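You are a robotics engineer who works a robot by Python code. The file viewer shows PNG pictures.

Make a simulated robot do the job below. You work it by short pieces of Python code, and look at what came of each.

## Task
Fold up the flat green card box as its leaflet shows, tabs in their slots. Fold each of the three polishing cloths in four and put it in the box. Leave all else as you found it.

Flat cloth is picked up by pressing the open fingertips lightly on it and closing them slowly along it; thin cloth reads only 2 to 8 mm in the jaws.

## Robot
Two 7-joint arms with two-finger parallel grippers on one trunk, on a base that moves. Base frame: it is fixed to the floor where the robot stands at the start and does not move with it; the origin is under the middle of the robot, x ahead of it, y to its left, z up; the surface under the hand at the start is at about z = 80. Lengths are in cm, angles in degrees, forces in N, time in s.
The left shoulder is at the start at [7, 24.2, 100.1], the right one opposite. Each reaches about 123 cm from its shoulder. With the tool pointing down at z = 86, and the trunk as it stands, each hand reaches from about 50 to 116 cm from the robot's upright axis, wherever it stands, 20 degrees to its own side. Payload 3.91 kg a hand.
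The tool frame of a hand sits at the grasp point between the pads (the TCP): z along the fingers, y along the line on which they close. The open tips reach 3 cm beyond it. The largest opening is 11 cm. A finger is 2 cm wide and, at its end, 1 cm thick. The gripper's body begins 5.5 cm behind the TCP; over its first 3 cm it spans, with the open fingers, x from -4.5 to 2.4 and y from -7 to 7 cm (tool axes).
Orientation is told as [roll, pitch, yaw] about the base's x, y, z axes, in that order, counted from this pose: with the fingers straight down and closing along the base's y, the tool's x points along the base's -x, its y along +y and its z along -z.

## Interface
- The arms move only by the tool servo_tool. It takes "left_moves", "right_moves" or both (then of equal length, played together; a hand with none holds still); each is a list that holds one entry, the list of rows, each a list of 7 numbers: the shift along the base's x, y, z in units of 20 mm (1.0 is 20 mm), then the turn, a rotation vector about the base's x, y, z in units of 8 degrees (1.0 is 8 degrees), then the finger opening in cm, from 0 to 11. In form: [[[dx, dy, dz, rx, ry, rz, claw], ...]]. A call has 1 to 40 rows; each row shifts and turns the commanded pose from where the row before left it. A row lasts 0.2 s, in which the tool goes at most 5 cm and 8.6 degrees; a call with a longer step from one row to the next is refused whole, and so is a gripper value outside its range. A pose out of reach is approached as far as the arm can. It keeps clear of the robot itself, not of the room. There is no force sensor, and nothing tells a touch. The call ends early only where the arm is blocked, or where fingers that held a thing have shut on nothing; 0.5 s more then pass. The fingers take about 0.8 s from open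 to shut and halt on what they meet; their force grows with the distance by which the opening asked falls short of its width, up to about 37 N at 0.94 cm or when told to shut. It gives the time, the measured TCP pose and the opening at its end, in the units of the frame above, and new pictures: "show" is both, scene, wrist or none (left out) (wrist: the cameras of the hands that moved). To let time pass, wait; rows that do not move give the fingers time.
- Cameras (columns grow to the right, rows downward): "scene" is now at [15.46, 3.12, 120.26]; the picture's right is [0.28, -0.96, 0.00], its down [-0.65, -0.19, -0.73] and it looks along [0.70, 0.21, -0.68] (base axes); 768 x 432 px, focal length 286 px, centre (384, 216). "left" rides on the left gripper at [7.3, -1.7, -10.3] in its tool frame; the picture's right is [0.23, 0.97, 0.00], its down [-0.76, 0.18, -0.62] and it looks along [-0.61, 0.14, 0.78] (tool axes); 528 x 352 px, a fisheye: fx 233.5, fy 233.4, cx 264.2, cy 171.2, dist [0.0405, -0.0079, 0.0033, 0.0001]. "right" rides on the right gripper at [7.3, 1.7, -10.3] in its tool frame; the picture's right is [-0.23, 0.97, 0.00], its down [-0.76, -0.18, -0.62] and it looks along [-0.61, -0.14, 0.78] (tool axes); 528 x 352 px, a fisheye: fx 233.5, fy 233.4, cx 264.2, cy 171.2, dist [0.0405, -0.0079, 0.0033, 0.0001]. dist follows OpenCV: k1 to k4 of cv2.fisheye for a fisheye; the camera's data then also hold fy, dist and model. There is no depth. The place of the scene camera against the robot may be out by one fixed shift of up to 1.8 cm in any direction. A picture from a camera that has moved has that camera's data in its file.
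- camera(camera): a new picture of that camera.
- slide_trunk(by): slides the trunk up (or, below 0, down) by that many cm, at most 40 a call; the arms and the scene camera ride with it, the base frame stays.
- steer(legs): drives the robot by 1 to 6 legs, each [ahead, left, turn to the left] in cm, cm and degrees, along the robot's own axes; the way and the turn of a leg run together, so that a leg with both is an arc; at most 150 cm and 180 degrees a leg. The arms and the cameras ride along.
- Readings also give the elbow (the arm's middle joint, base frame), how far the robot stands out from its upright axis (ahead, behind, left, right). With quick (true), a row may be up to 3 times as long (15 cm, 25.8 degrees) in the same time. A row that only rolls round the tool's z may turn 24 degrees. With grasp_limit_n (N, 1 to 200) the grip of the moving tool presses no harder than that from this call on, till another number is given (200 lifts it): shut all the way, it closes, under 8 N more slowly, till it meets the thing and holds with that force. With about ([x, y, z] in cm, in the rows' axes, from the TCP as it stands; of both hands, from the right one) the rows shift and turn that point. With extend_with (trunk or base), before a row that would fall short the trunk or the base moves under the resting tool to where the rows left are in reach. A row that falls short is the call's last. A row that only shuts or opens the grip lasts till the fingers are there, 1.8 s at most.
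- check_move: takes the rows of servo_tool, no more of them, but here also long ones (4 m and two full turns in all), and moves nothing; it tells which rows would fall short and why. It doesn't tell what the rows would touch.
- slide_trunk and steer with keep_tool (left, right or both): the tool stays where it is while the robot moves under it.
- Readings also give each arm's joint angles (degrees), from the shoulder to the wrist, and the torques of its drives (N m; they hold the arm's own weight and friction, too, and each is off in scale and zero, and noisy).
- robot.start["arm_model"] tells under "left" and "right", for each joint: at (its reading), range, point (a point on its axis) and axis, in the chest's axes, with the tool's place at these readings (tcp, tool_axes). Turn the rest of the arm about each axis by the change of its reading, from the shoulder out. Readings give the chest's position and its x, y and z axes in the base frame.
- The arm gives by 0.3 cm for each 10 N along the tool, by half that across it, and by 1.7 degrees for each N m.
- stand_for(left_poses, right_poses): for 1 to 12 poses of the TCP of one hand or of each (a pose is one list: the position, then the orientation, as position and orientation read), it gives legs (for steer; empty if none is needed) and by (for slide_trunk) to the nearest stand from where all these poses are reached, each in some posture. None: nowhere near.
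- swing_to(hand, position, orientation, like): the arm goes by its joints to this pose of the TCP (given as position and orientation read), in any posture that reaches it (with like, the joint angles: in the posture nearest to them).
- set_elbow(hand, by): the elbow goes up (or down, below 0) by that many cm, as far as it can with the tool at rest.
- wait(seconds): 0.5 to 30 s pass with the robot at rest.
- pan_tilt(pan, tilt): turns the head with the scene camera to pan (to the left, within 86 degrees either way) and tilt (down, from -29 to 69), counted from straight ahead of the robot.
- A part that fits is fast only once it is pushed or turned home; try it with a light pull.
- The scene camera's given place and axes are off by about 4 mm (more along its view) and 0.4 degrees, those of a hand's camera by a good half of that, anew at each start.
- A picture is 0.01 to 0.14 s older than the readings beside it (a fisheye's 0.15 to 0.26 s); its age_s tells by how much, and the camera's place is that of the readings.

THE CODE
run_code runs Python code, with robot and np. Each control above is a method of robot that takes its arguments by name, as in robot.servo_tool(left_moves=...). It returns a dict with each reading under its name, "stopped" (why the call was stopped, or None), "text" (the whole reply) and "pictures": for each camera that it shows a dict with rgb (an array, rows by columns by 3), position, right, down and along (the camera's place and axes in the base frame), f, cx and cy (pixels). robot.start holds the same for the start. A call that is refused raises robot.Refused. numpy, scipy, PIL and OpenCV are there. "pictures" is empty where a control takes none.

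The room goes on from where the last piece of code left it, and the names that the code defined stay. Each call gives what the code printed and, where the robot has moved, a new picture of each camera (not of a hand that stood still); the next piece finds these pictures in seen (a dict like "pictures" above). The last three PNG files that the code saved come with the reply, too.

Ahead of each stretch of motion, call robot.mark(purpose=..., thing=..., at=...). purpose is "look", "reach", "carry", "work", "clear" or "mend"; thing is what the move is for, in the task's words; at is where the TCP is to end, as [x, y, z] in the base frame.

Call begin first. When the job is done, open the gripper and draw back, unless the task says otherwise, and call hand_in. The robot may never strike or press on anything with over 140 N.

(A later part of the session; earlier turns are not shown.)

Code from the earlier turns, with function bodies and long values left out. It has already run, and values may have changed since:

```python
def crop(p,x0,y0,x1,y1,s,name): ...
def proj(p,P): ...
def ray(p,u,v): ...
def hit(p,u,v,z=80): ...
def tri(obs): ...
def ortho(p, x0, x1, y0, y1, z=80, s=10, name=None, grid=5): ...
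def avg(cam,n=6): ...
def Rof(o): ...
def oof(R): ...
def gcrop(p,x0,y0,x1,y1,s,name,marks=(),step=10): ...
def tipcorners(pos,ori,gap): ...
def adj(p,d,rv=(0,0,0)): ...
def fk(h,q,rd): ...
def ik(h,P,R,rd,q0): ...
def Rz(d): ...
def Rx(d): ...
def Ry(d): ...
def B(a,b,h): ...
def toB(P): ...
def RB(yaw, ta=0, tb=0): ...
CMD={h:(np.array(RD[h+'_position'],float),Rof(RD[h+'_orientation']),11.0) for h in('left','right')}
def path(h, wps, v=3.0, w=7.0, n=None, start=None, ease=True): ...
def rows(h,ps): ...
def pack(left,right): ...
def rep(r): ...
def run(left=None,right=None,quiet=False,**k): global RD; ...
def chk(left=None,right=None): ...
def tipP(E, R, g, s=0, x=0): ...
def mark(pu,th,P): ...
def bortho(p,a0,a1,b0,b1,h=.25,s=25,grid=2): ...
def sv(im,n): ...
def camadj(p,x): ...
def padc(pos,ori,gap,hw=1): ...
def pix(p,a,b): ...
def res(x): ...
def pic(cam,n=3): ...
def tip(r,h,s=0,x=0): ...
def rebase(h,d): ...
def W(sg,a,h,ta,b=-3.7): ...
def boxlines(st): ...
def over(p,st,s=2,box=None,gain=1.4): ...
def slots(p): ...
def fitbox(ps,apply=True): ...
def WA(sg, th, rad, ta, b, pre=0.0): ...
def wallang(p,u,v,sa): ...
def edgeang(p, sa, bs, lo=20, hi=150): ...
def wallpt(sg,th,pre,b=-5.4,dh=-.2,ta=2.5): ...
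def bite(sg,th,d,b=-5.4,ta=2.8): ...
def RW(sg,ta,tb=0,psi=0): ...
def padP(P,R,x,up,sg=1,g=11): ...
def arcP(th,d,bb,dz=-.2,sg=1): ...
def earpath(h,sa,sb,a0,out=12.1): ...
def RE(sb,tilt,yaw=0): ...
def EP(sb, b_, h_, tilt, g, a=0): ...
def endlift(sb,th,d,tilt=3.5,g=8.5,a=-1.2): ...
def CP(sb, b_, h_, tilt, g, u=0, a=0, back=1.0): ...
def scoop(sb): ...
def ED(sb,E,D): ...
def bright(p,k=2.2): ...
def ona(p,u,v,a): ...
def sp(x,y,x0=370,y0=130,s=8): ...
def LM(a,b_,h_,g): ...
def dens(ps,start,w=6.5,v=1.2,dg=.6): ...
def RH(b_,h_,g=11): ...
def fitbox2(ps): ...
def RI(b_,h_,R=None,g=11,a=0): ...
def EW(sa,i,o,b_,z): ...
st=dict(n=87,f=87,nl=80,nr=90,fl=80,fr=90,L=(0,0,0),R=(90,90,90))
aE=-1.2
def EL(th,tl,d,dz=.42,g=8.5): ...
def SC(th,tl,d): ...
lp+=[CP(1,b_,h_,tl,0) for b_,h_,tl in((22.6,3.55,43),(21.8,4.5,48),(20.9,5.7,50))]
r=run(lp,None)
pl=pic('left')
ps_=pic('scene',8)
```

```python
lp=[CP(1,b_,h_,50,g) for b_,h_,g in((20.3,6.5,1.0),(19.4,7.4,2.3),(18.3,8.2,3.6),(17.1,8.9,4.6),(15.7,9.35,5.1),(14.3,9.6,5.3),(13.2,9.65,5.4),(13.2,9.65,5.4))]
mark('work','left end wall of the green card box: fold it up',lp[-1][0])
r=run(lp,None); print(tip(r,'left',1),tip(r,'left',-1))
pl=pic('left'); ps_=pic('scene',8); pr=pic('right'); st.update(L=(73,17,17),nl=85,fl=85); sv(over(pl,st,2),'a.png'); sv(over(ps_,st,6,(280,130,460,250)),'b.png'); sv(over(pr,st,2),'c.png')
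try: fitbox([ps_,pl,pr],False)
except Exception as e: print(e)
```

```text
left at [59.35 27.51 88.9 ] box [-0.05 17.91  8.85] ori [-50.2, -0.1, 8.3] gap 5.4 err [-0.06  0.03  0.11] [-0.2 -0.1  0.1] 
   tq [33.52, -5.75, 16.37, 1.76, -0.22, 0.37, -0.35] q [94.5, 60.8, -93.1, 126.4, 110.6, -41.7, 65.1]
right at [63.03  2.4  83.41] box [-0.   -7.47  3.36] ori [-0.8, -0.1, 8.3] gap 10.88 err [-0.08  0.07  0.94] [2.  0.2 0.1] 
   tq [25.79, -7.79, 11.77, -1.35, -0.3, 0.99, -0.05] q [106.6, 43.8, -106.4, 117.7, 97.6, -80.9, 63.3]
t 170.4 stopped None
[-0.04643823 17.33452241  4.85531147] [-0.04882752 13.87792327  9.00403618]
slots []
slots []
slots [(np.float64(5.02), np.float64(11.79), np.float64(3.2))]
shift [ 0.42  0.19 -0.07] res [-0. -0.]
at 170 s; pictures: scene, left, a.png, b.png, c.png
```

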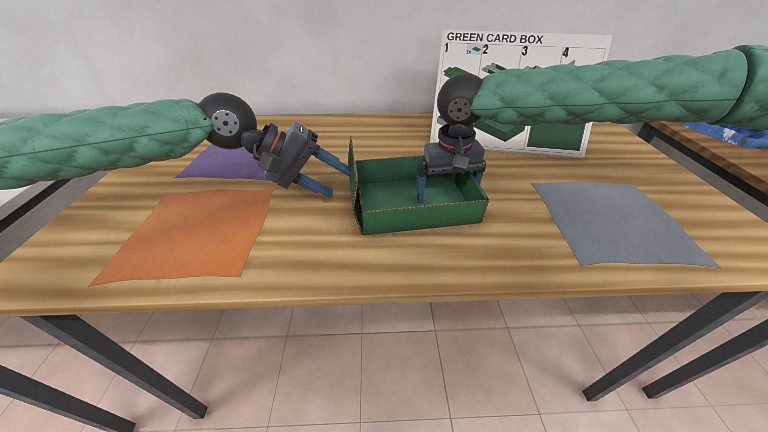

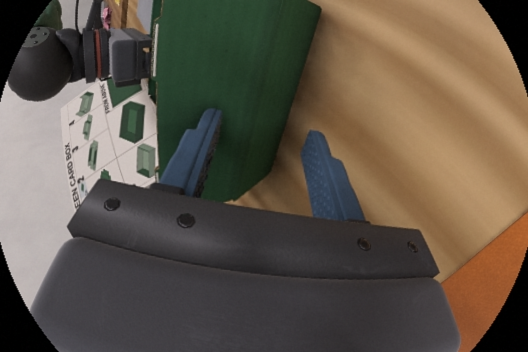

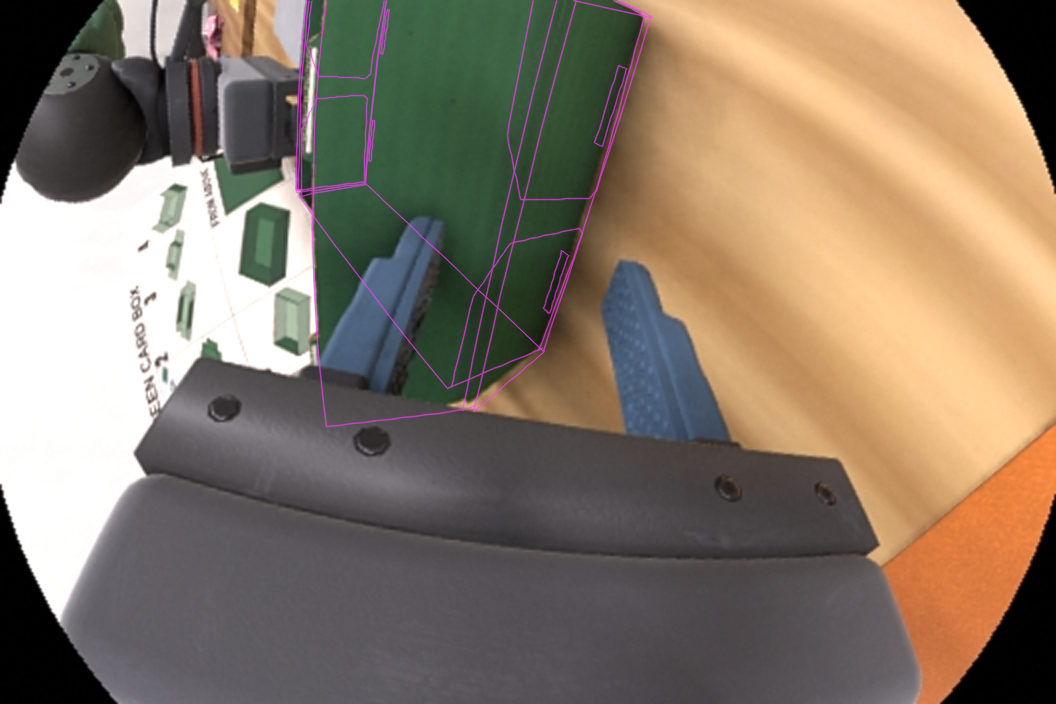

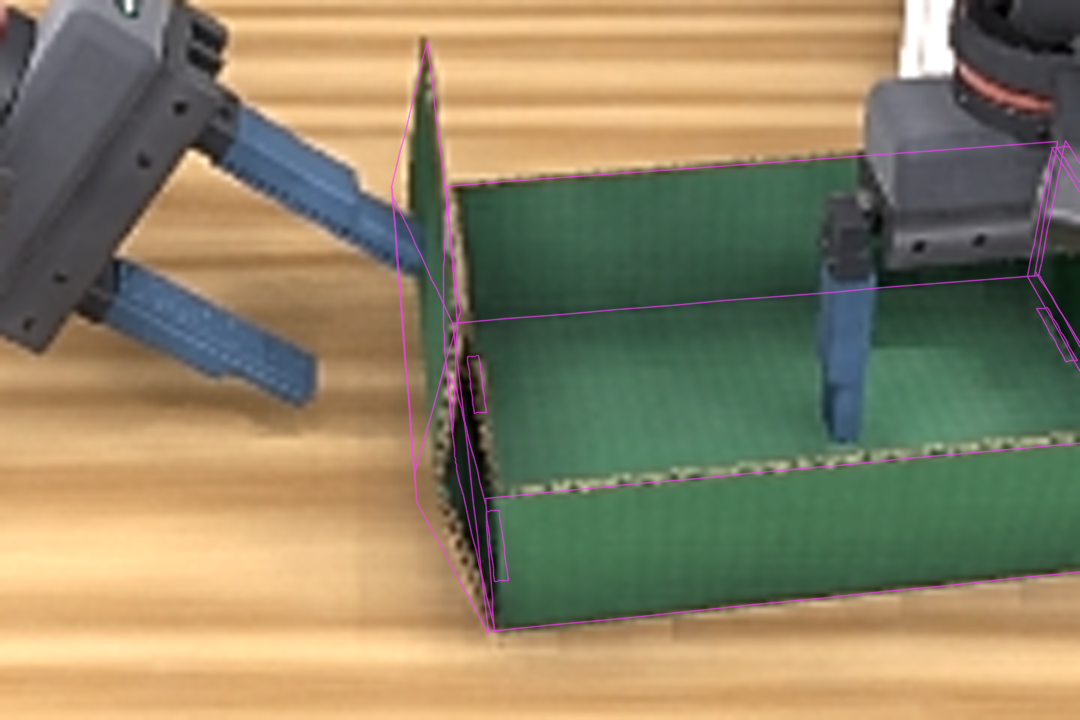

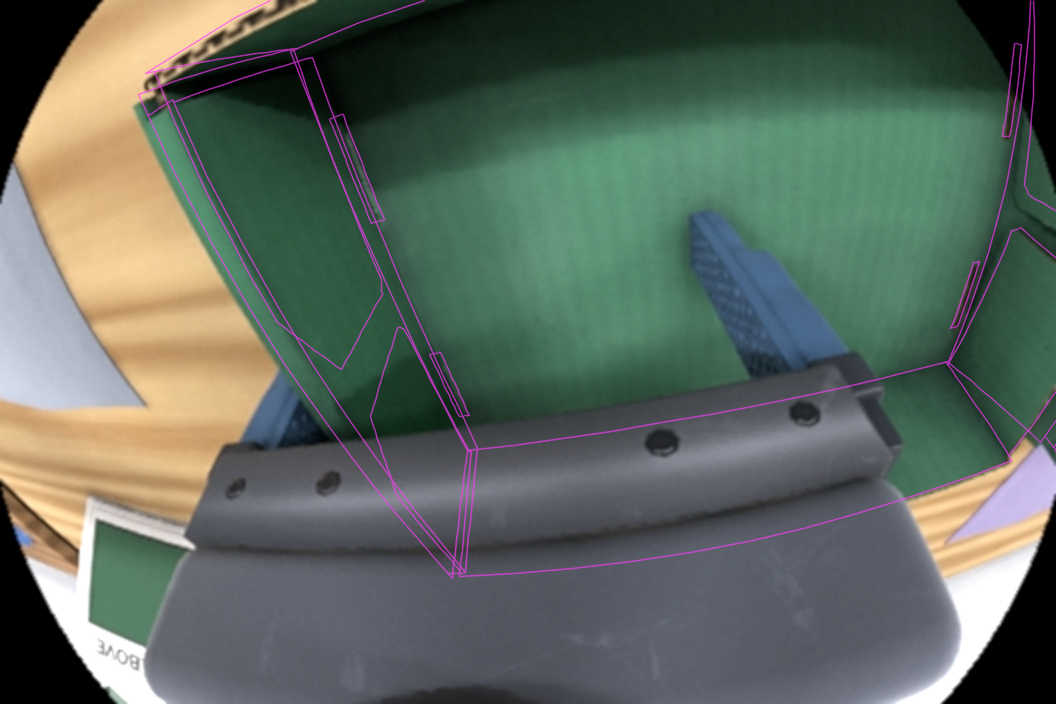

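```python
lp=dens([ED(1,E,D) for E,D in(((16.6,5.6),(13.3,9.7)),((15.6,6.0),(12.5,10.0)),((14.65,5.95),(11.7,9.9)),((13.9,5.55),(11.0,9.5)),((13.3,5.2),(10.4,8.88)),((13.0,5.0),(9.9,8.15)))],CMD['left'],w=7.5); lp+=[lp[-1]]
print([round(p[2],2) for p in lp])
mark('work','left inner wall of the green card box: roll it over the ears',lp[-1][0])
r=run(lp,None); print(tip(r,'left',1),tip(r,'left',-1))
pl=pic('left'); ps_=pic('scene',8); pr=pic('right'); st.update(L=(90,32,32),nl=90,fl=90); sv(over(pl,st,2),'a.png'); sv(over(ps_,st,8,(300,130,440,250),1.8),'b.png'); sv(over(pr,st,3,(300,0,528,260),1.8),'c.png')
```

```text
[np.float64(5.26), np.float64(5.06), np.float64(4.93), np.float64(4.9), np.float64(4.69), np.float64(4.42), np.float64(4.42)]
left at [59.98 23.27 88.97] box [-0.04 13.62  8.92] ori [-45.8, -0.4, 8.2] gap 4.45 err [-0.04  0.03  0.24] [-0.3 -0.4 -0. ] 
   tq [33.6, -6.53, 15.53, -0.02, -0.24, -0.27, -0.41] q [98.5, 54.7, -96.0, 125.3, 106.0, -43.2, 72.8]
right at [63.03  2.4  83.4 ] box [-0.   -7.47  3.35] ori [-0.8, -0.2, 8.3] gap 10.9 err [-0.08  0.07  0.93] [2.  0.1 0.1] 
   tq [23.87, -9.18, 11.59, 0.55, -0.36, 0.68, -0.04] q [106.8, 43.8, -106.2, 117.7, 97.8, -81.1, 63.3]
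t 171.9 stopped None
[-1.13397092e-02  1.30250046e+01  5.23346843e+00] [-0.03467193  9.92262767  8.42364289]
at 172 s; pictures: scene, left, a.png, b.png, c.png
```

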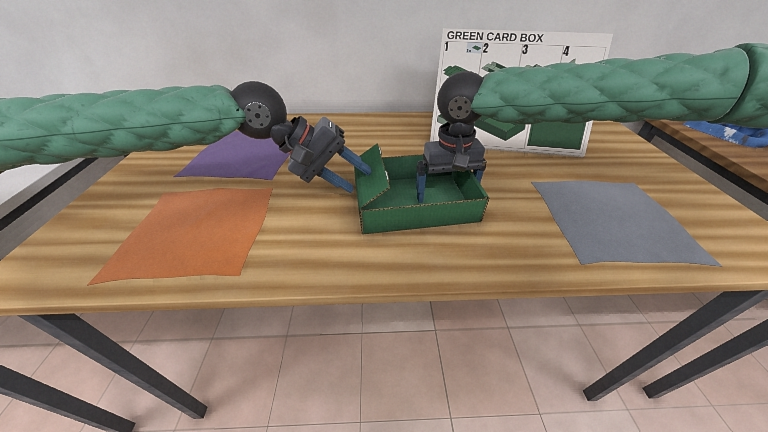

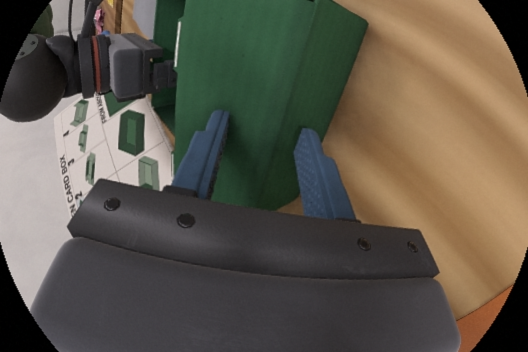

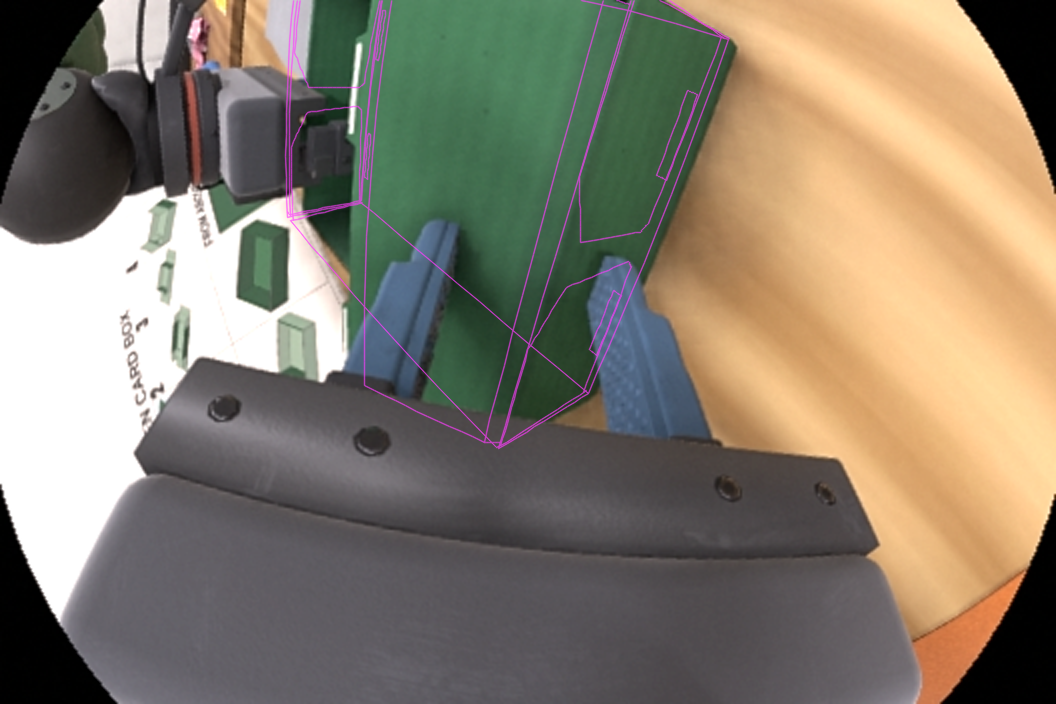

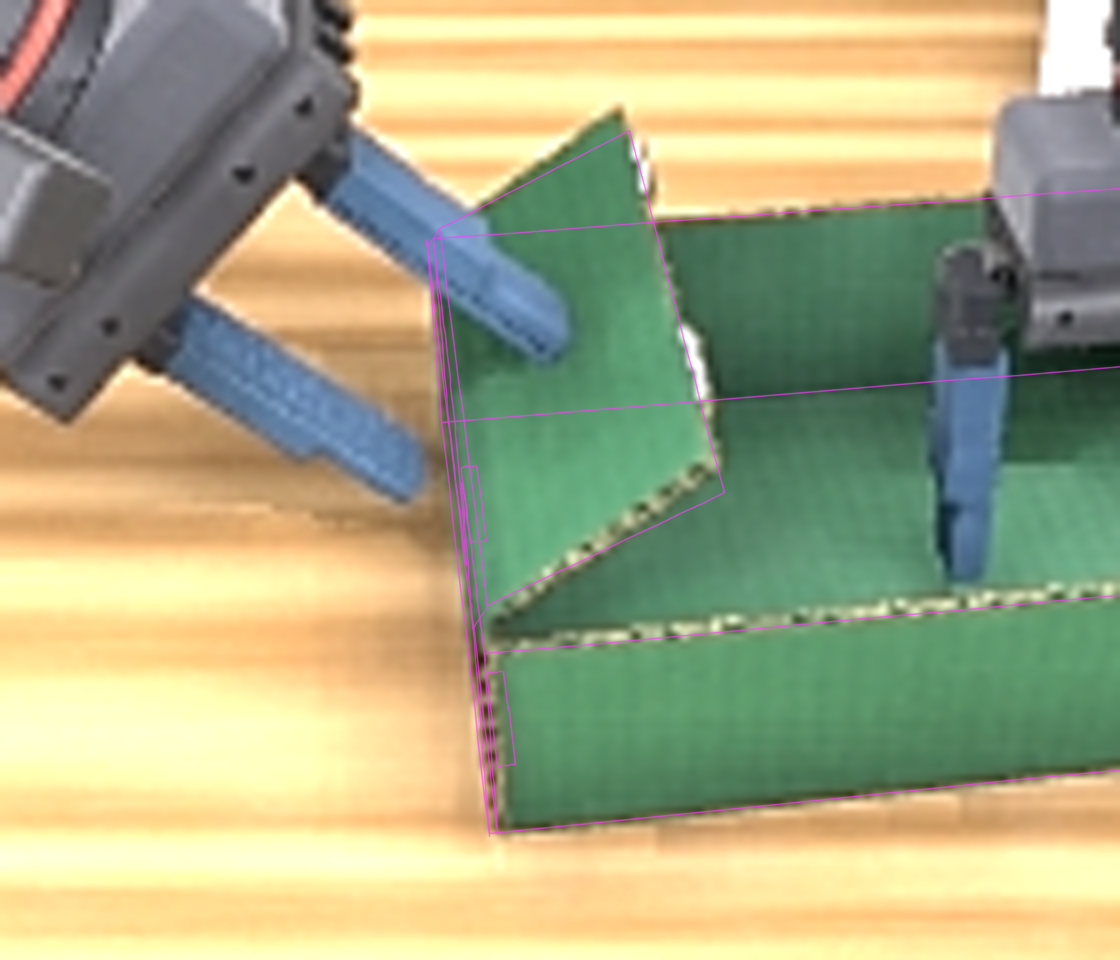

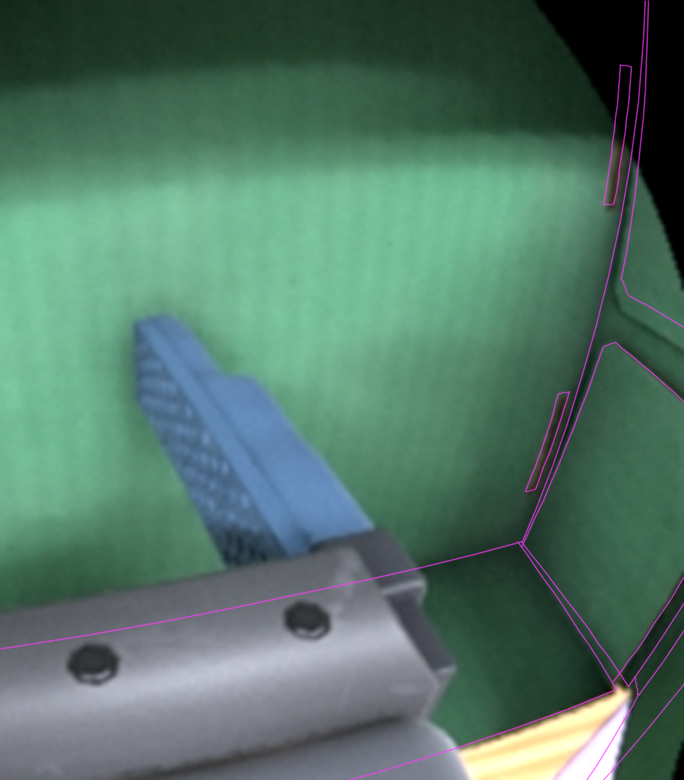

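```python
lp=dens([ED(1,E,D) for E,D in(((12.95,4.95),(9.62,7.35)),((12.75,4.9),(9.3,6.45)),((12.55,4.7),(9.15,5.5)),((12.52,4.2),(9.12,4.55)),((12.5,3.35),(9.15,3.45)),((12.48,2.4),(9.2,2.4)),((12.46,1.4),(9.25,1.4)),((12.44,.62),(9.28,.62)))],CMD['left'],w=7.0); lp+=[lp[-1]]
print([round(p[2],2) for p in lp])
mark('work','left inner wall of the green card box: fold it down inside',lp[-1][0])
r=run(lp,None); print(tip(r,'left',1),tip(r,'left',-1))
pl=pic('left'); ps_=pic('scene',8); pr=pic('right'); st.update(L=(90,80,80),nl=90,fl=90); sv(over(pl,st,2),'a.png'); sv(over(ps_,st,8,(300,130,440,250),1.8),'b.png'); sv(over(pr,st,3,(300,0,528,260),1.8),'c.png')
```

```text
[np.float64(4.26), np.float64(4.1), np.float64(3.94), np.float64(3.78), np.float64(3.64), np.float64(3.49), np.float64(3.46), np.float64(3.42), np.float64(3.35), np.float64(3.28), np.float64(3.21), np.float64(3.16), np.float64(3.16)]
left at [60.38 20.44 83.9 ] box [-0.05 10.77  3.85] ori [-0.1, -0.3, 8.1] gap 3.25 err [-0.03 -0.1   0.23] [-0.1 -0.3 -0.1] 
   tq [41.04, -7.24, 16.05, -1.63, -0.29, 0.23, -0.34] q [110.2, 34.0, -108.8, 118.0, 101.0, -75.9, 88.0]
right at [63.03  2.37 83.39] box [-0.01 -7.5   3.34] ori [-0.6, -0.2, 8.3] gap 10.93 err [-0.08  0.04  0.92] [2.2 0.1 0.1] 
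   tq [24.96, -5.41, 12.32, -0.9, -0.6, 0.11, -0.13] q [106.7, 43.9, -106.2, 117.8, 97.8, -80.9, 63.4]
t 174.7 stopped None
[-0.02647498 12.38616251  0.84720957] [-0.03328767  9.1361746   0.85288181]
at 175 s; pictures: scene, left, a.png, b.png, c.png
```

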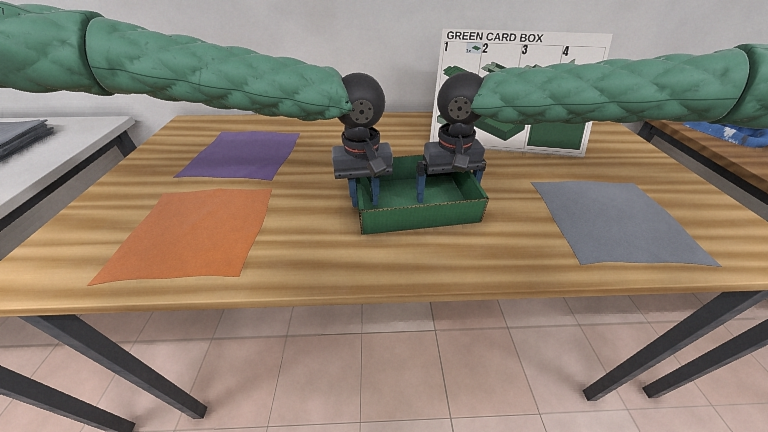

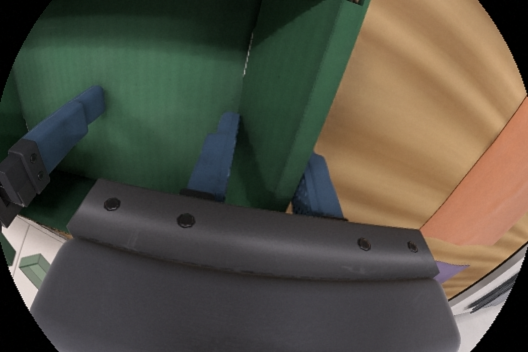

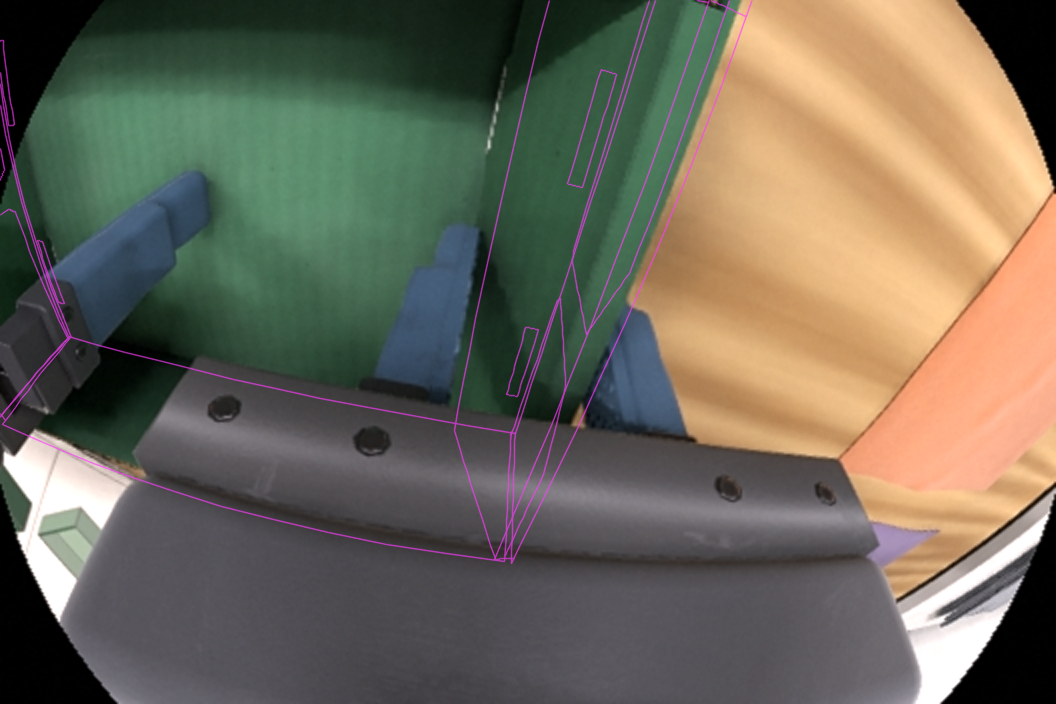

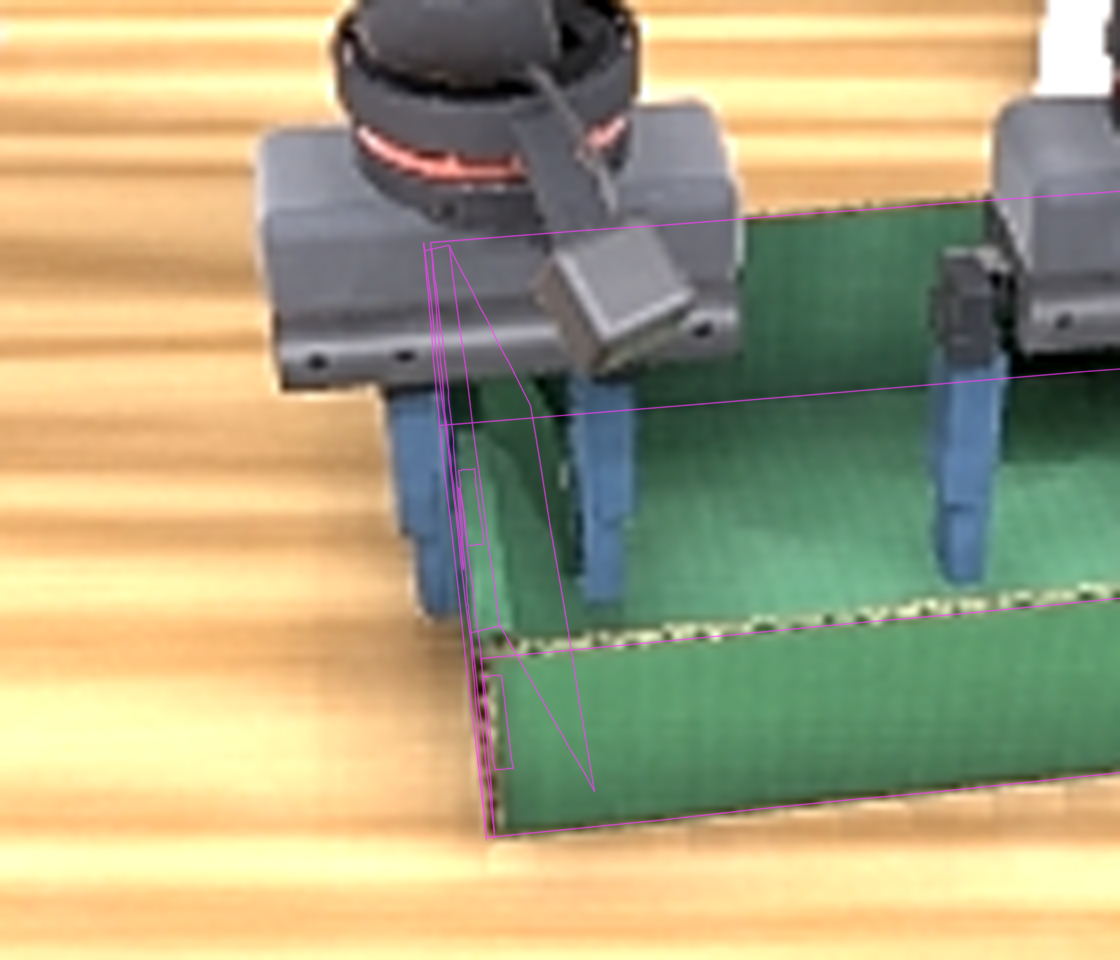

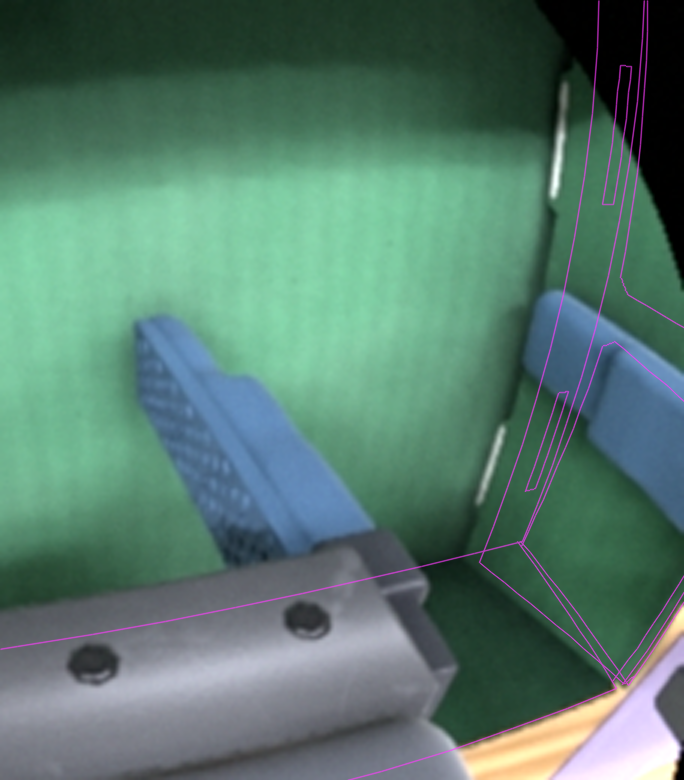

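```python
lp=[EP(1,12.44,.45,0,3.15)]+[EP(1,12.4,h_,0,g) for h_,g in((.52,2.8),(.6,2.45),(.66,2.1),(.71,1.75),(.75,1.4),(.78,1.1),(.78,.8))]+[EP(1,b_,h_,0,g) for b_,h_,g in((12.3,.78,.5),(12.22,.78,.3),(12.22,.78,.3),(12.22,.78,.3))]
mark('work','left inner wall of the green card box: press it out against the ears',lp[-1][0])
r=run(lp,None,grasp_limit_n=21); print(tip(r,'left',1),tip(r,'left',-1)); print([l for l in r['text'].split('\n') if ':' not in l or 'click' in l])
pl=pic('left'); ps_=pic('scene',8); pr=pic('right'); st.update(L=(90,90,90),nl=90,fl=90); gcrop(bright(pl,1.9),200,0,350,150,6,'a.png'); sv(over(ps_,st,8,(300,130,440,250),1.8),'b.png'); gcrop(bright(pr,1.9),420,0,528,220,5,'c.png'); PLa=pl; PRa=pr
```

```text
left at [60.2  21.72 83.95] box [-0.04 12.06  3.9 ] ori [0.2, 0.1, 8.3] gap 0.9 err [-0.04 -0.02  0.12] [0.2 0.1 0.1] 
   tq [41.59, -7.96, 16.65, -1.59, -0.05, 0.28, -0.41] q [110.7, 35.2, -109.4, 118.6, 101.3, -76.1, 87.4]
right at [63.    2.45 83.39] box [-0.02 -7.41  3.34] ori [-0.6, -0.2, 8.3] gap 10.95 err [-0.11  0.12  0.92] [2.2 0.1 0.1] 
   tq [25.46, -5.63, 11.69, -1.3, -0.85, -0.02, 0.1] q [106.7, 43.9, -106.2, 117.8, 97.7, -80.8, 63.4]
t 178.0 stopped None
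[-0.04661069 12.51948393  0.90159364] [-0.04535296 11.61949029  0.89845206]
[]
at 178 s; pictures: scene, left, a.png, b.png, c.png
```

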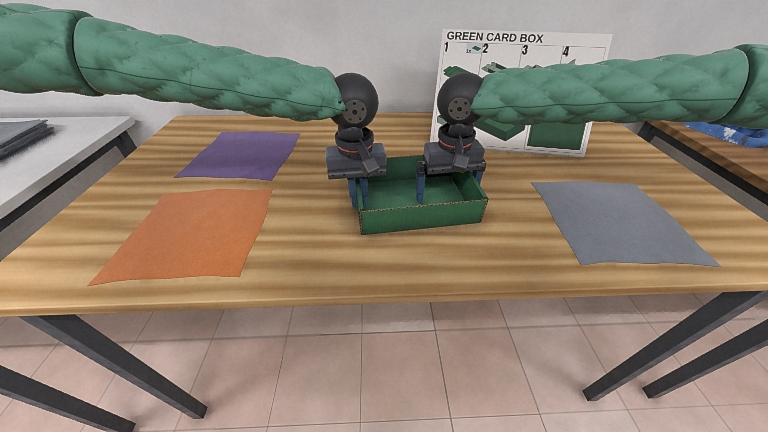

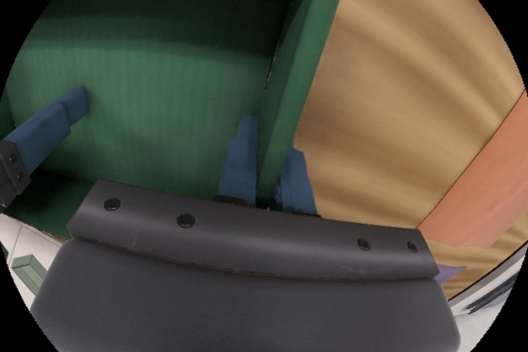

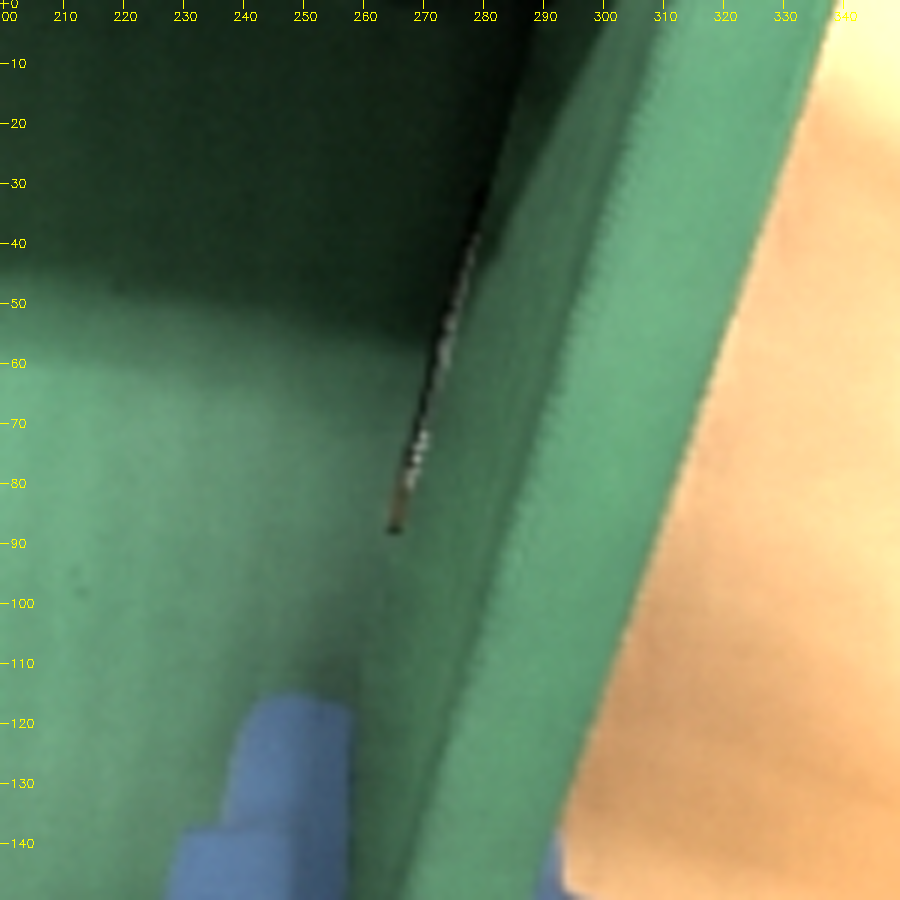

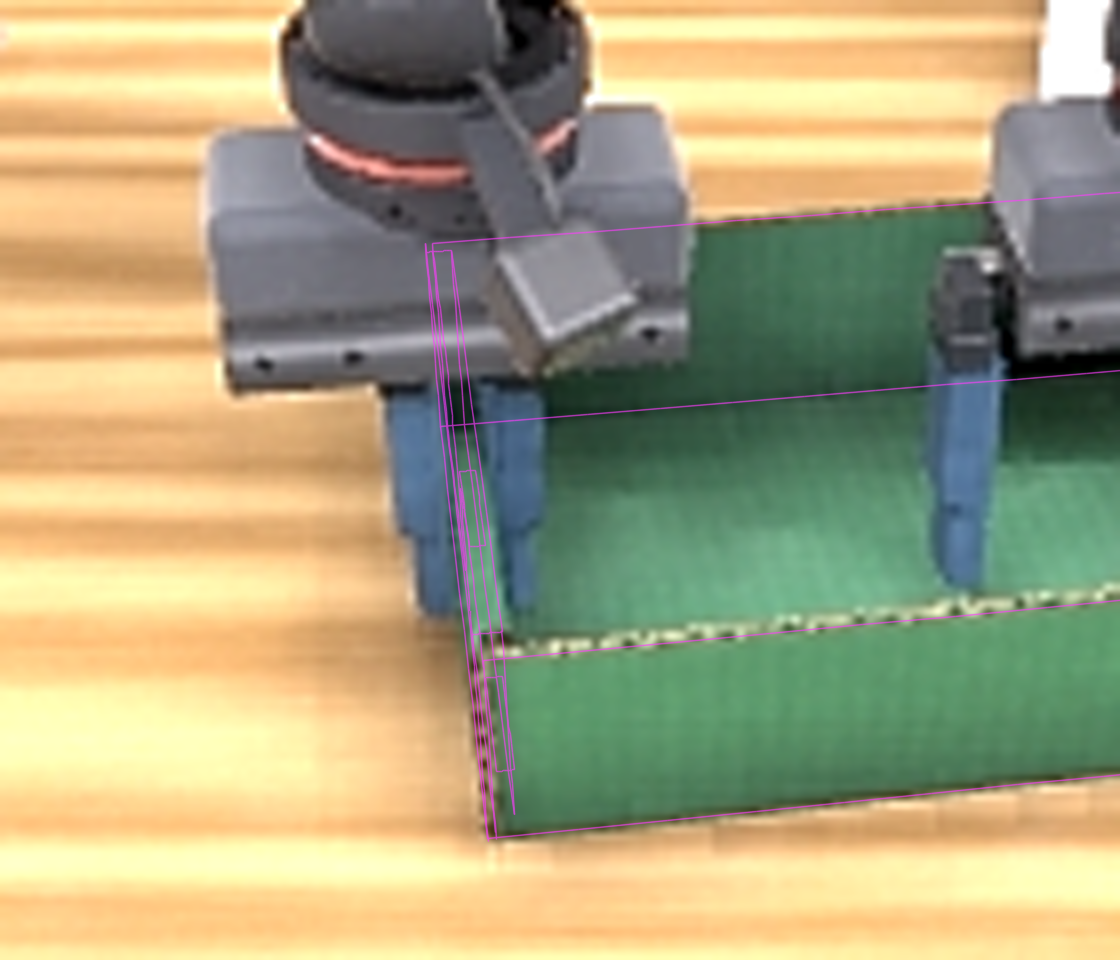

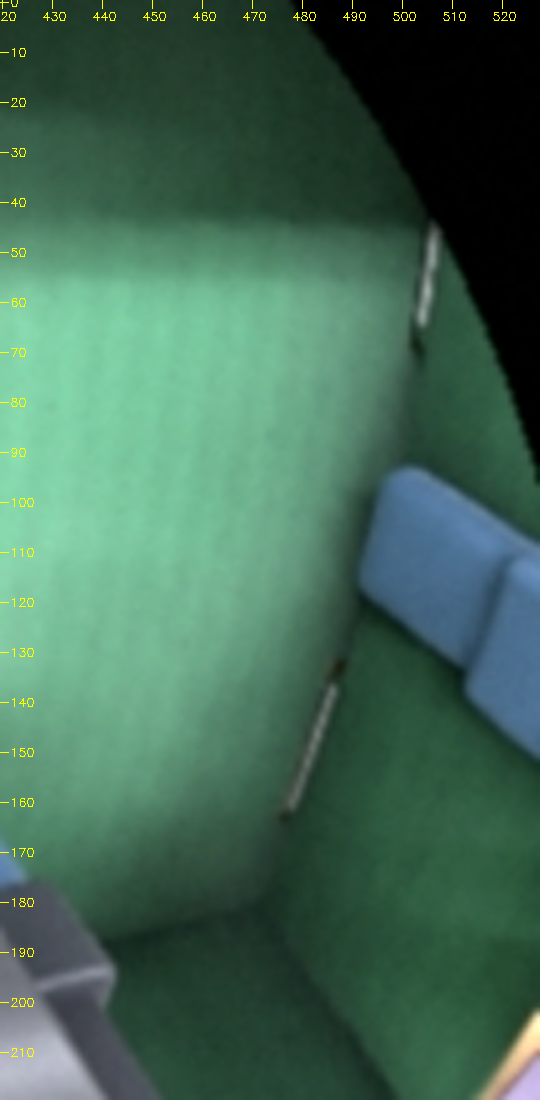

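```python
lp=[EP(1,12.22,h_,0,.3) for h_ in(.55,.3,.05,-.15,-.35,-.35,-.35)]
mark('work','left inner wall of the green card box: press its tabs into the slots',lp[-1][0])
r=run(lp,None,grasp_limit_n=20); print(tip(r,'left',1),tip(r,'left',-1)); print(r['text'])
pl=pic('left'); ps_=pic('scene',8); pr=pic('right')
sv(np.hstack([gcrop(bright(PLa,1.9),230,0,330,130,6,None),gcrop(bright(pl,1.9),230,0,330,130,6,None)]),'a.png')
sv(np.hstack([gcrop(bright(PRa,1.9),450,20,528,200,5,None),gcrop(bright(pr,1.9),450,20,528,200,5,None),gcrop(bright(pr,1.9),160,50,250,230,5,None)]),'c.png')
```

```text
left at [60.2  21.69 83.82] box [-0.05 12.03  3.77] ori [0.4, 0.0, 8.3] gap 0.9 err [-0.04 -0.05  1.12] [0.4 0.1 0.1] 
   tq [27.34, -10.89, 6.76, 0.87, -0.44, 1.12, -0.46] q [110.4, 35.0, -109.4, 118.3, 101.1, -76.2, 87.4]
right at [63.    2.46 83.39] box [-0.02 -7.4   3.34] ori [-0.6, -0.3, 8.3] gap 10.95 err [-0.11  0.13  0.92] [2.2 0.  0.1] 
   tq [24.26, -4.93, 12.05, -1.47, -0.52, -0.02, -0.01] q [106.6, 43.8, -106.3, 117.6, 97.7, -80.8, 63.3]
t 179.5 stopped None
[-0.04568118 12.50026304  0.77321468] [-0.04441799 11.60028586  0.76693154]
t: 179.5
left_position: [60.2, 21.69, 83.82]
left_orientation: [0.4, 0.0, 8.3]
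left_finger_gap: 0.9
left_joint angles: [110.4, 35.0, -109.4, 118.3, 101.1, -76.2, 87.4]
left_joint torques: [27.34, -10.89, 6.76, 0.87, -0.44, 1.12, -0.46]
left_elbow: [46.7, 68.6, 114.7]
right_position: [63.0, 2.46, 83.39]
right_orientation: [-0.6, -0.3, 8.3]
right_finger_gap: 10.95
right_joint angles: [106.6, 43.8, -106.3, 117.6, 97.7, -80.8, 63.3]
right_joint torques: [24.26, -4.93, 12.05, -1.47, -0.52, -0.02, -0.01]
right_elbow: [43.1, -42.9, 110.6]
left joints allow a turn about the tool's z of: [260.0, -100.0]
trunk travel left (down, up): [-44.2, 49.8]
robot x, y, heading: [-3.71, 15.89, -0.0]
stands out: [72.0, 27.0, 61.0, 68.0]
chest position: [-3.42, 16.09, 99.66]
chest axes: [[1.0, 0.001, -0.0061], [-0.001, 1.0, 0.0002], [0.0061, -0.0001, 1.0]]
head pan, tilt: [0.0, 42.0]
at 180 s; pictures: scene, a.png, c.png
```

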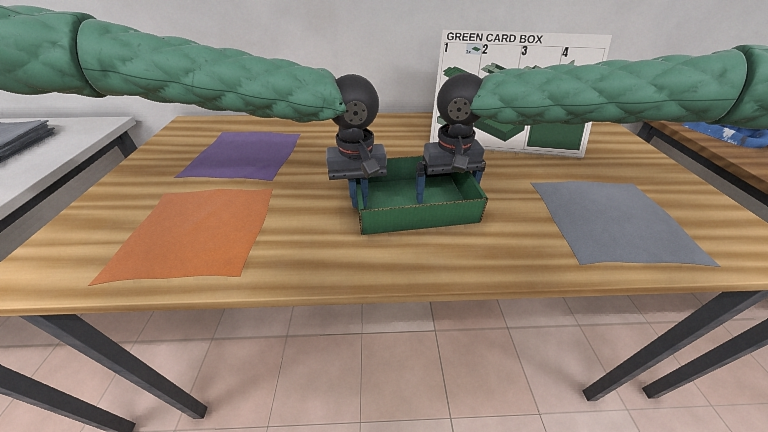

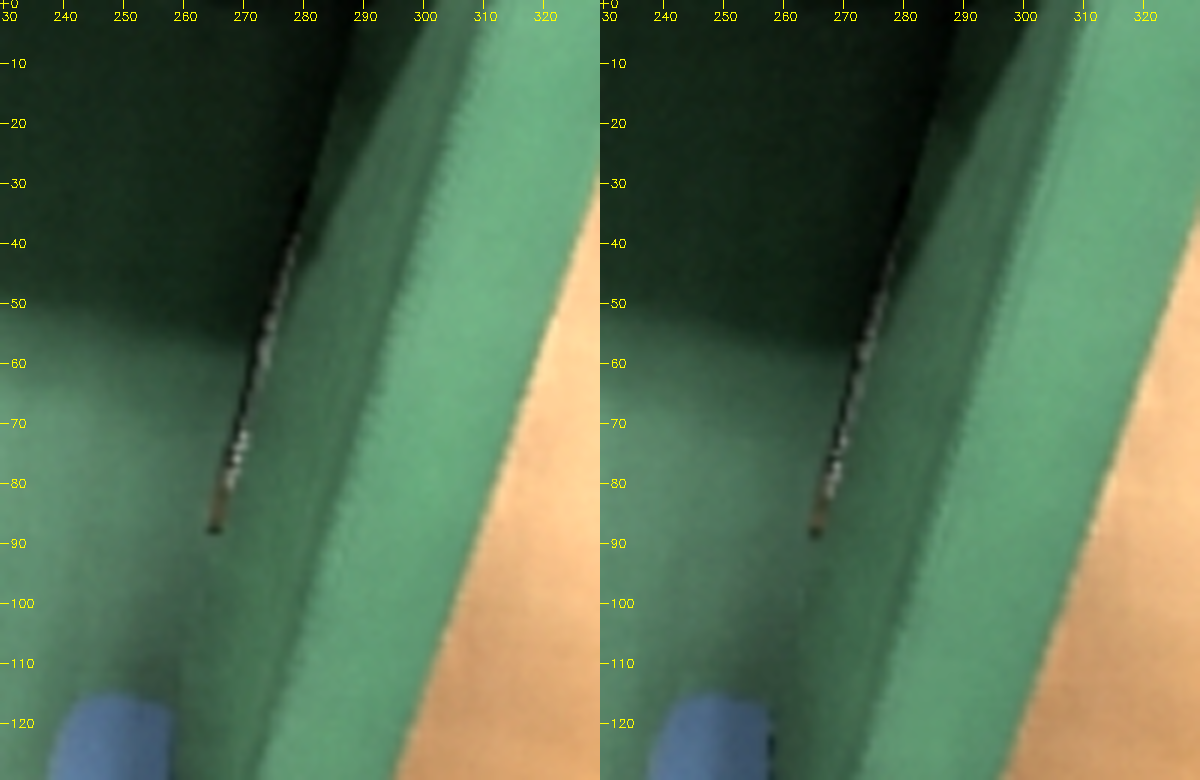

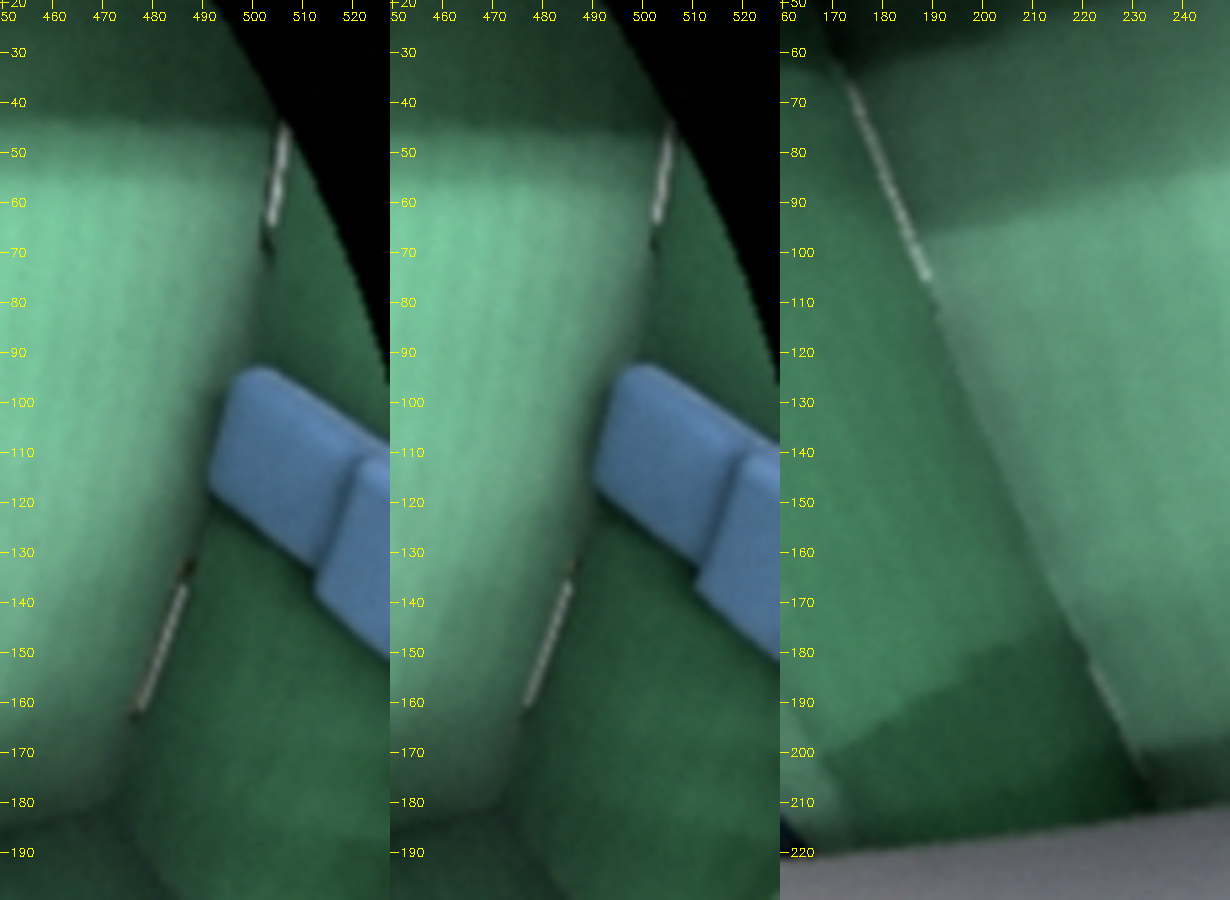

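```python
lp=[tipP(B(-.05,12.05,h_),RE(1,0),g) for h_,g in((.2,.3),(.68,.5),(.75,1.6),(1.0,3.0),(2.2,3.6),(4.2,3.6),(6.2,3.6),(7.4,3.4),(7.6,3.0),(7.6,3.0))]
mark('clear','left end wall of the green card box',lp[-1][0])
r=run(lp,None,grasp_limit_n=200)
PRb=pr
pl=pic('left'); ps_=pic('scene',8); pr=pic('right')
sv(over(pl,st,2,gain=1.8),'a.png')
sv(np.hstack([gcrop(bright(PRb,1.9),450,20,528,200,5,None),gcrop(bright(pr,1.9),450,20,528,200,5,None)]),'c.png')
gcrop(bright(ps_,1.8),335,140,500,245,8,'b.png')
```

```text
left at [60.13 21.75 90.72] box [-0.11 12.1  10.67] ori [0.0, 0.2, 8.2] gap 3.0 err [-0.06  0.04  0.07] [-0.   0.2 -0. ] 
   tq [41.64, -7.1, 17.55, -3.24, -0.37, -0.24, -0.53] q [114.7, 35.9, -106.2, 117.7, 106.9, -79.9, 85.6]
right at [63.    2.45 83.38] box [-0.02 -7.41  3.33] ori [-0.6, -0.2, 8.3] gap 10.95 err [-0.11  0.12  0.91] [2.2 0.1 0.1] 
   tq [25.94, -6.18, 11.7, -1.36, -0.62, -0.21, -0.17] q [106.7, 43.8, -106.2, 117.8, 97.8, -80.9, 63.4]
t 182.3 stopped None
at 182 s; pictures: scene, left, a.png, c.png, b.png
```

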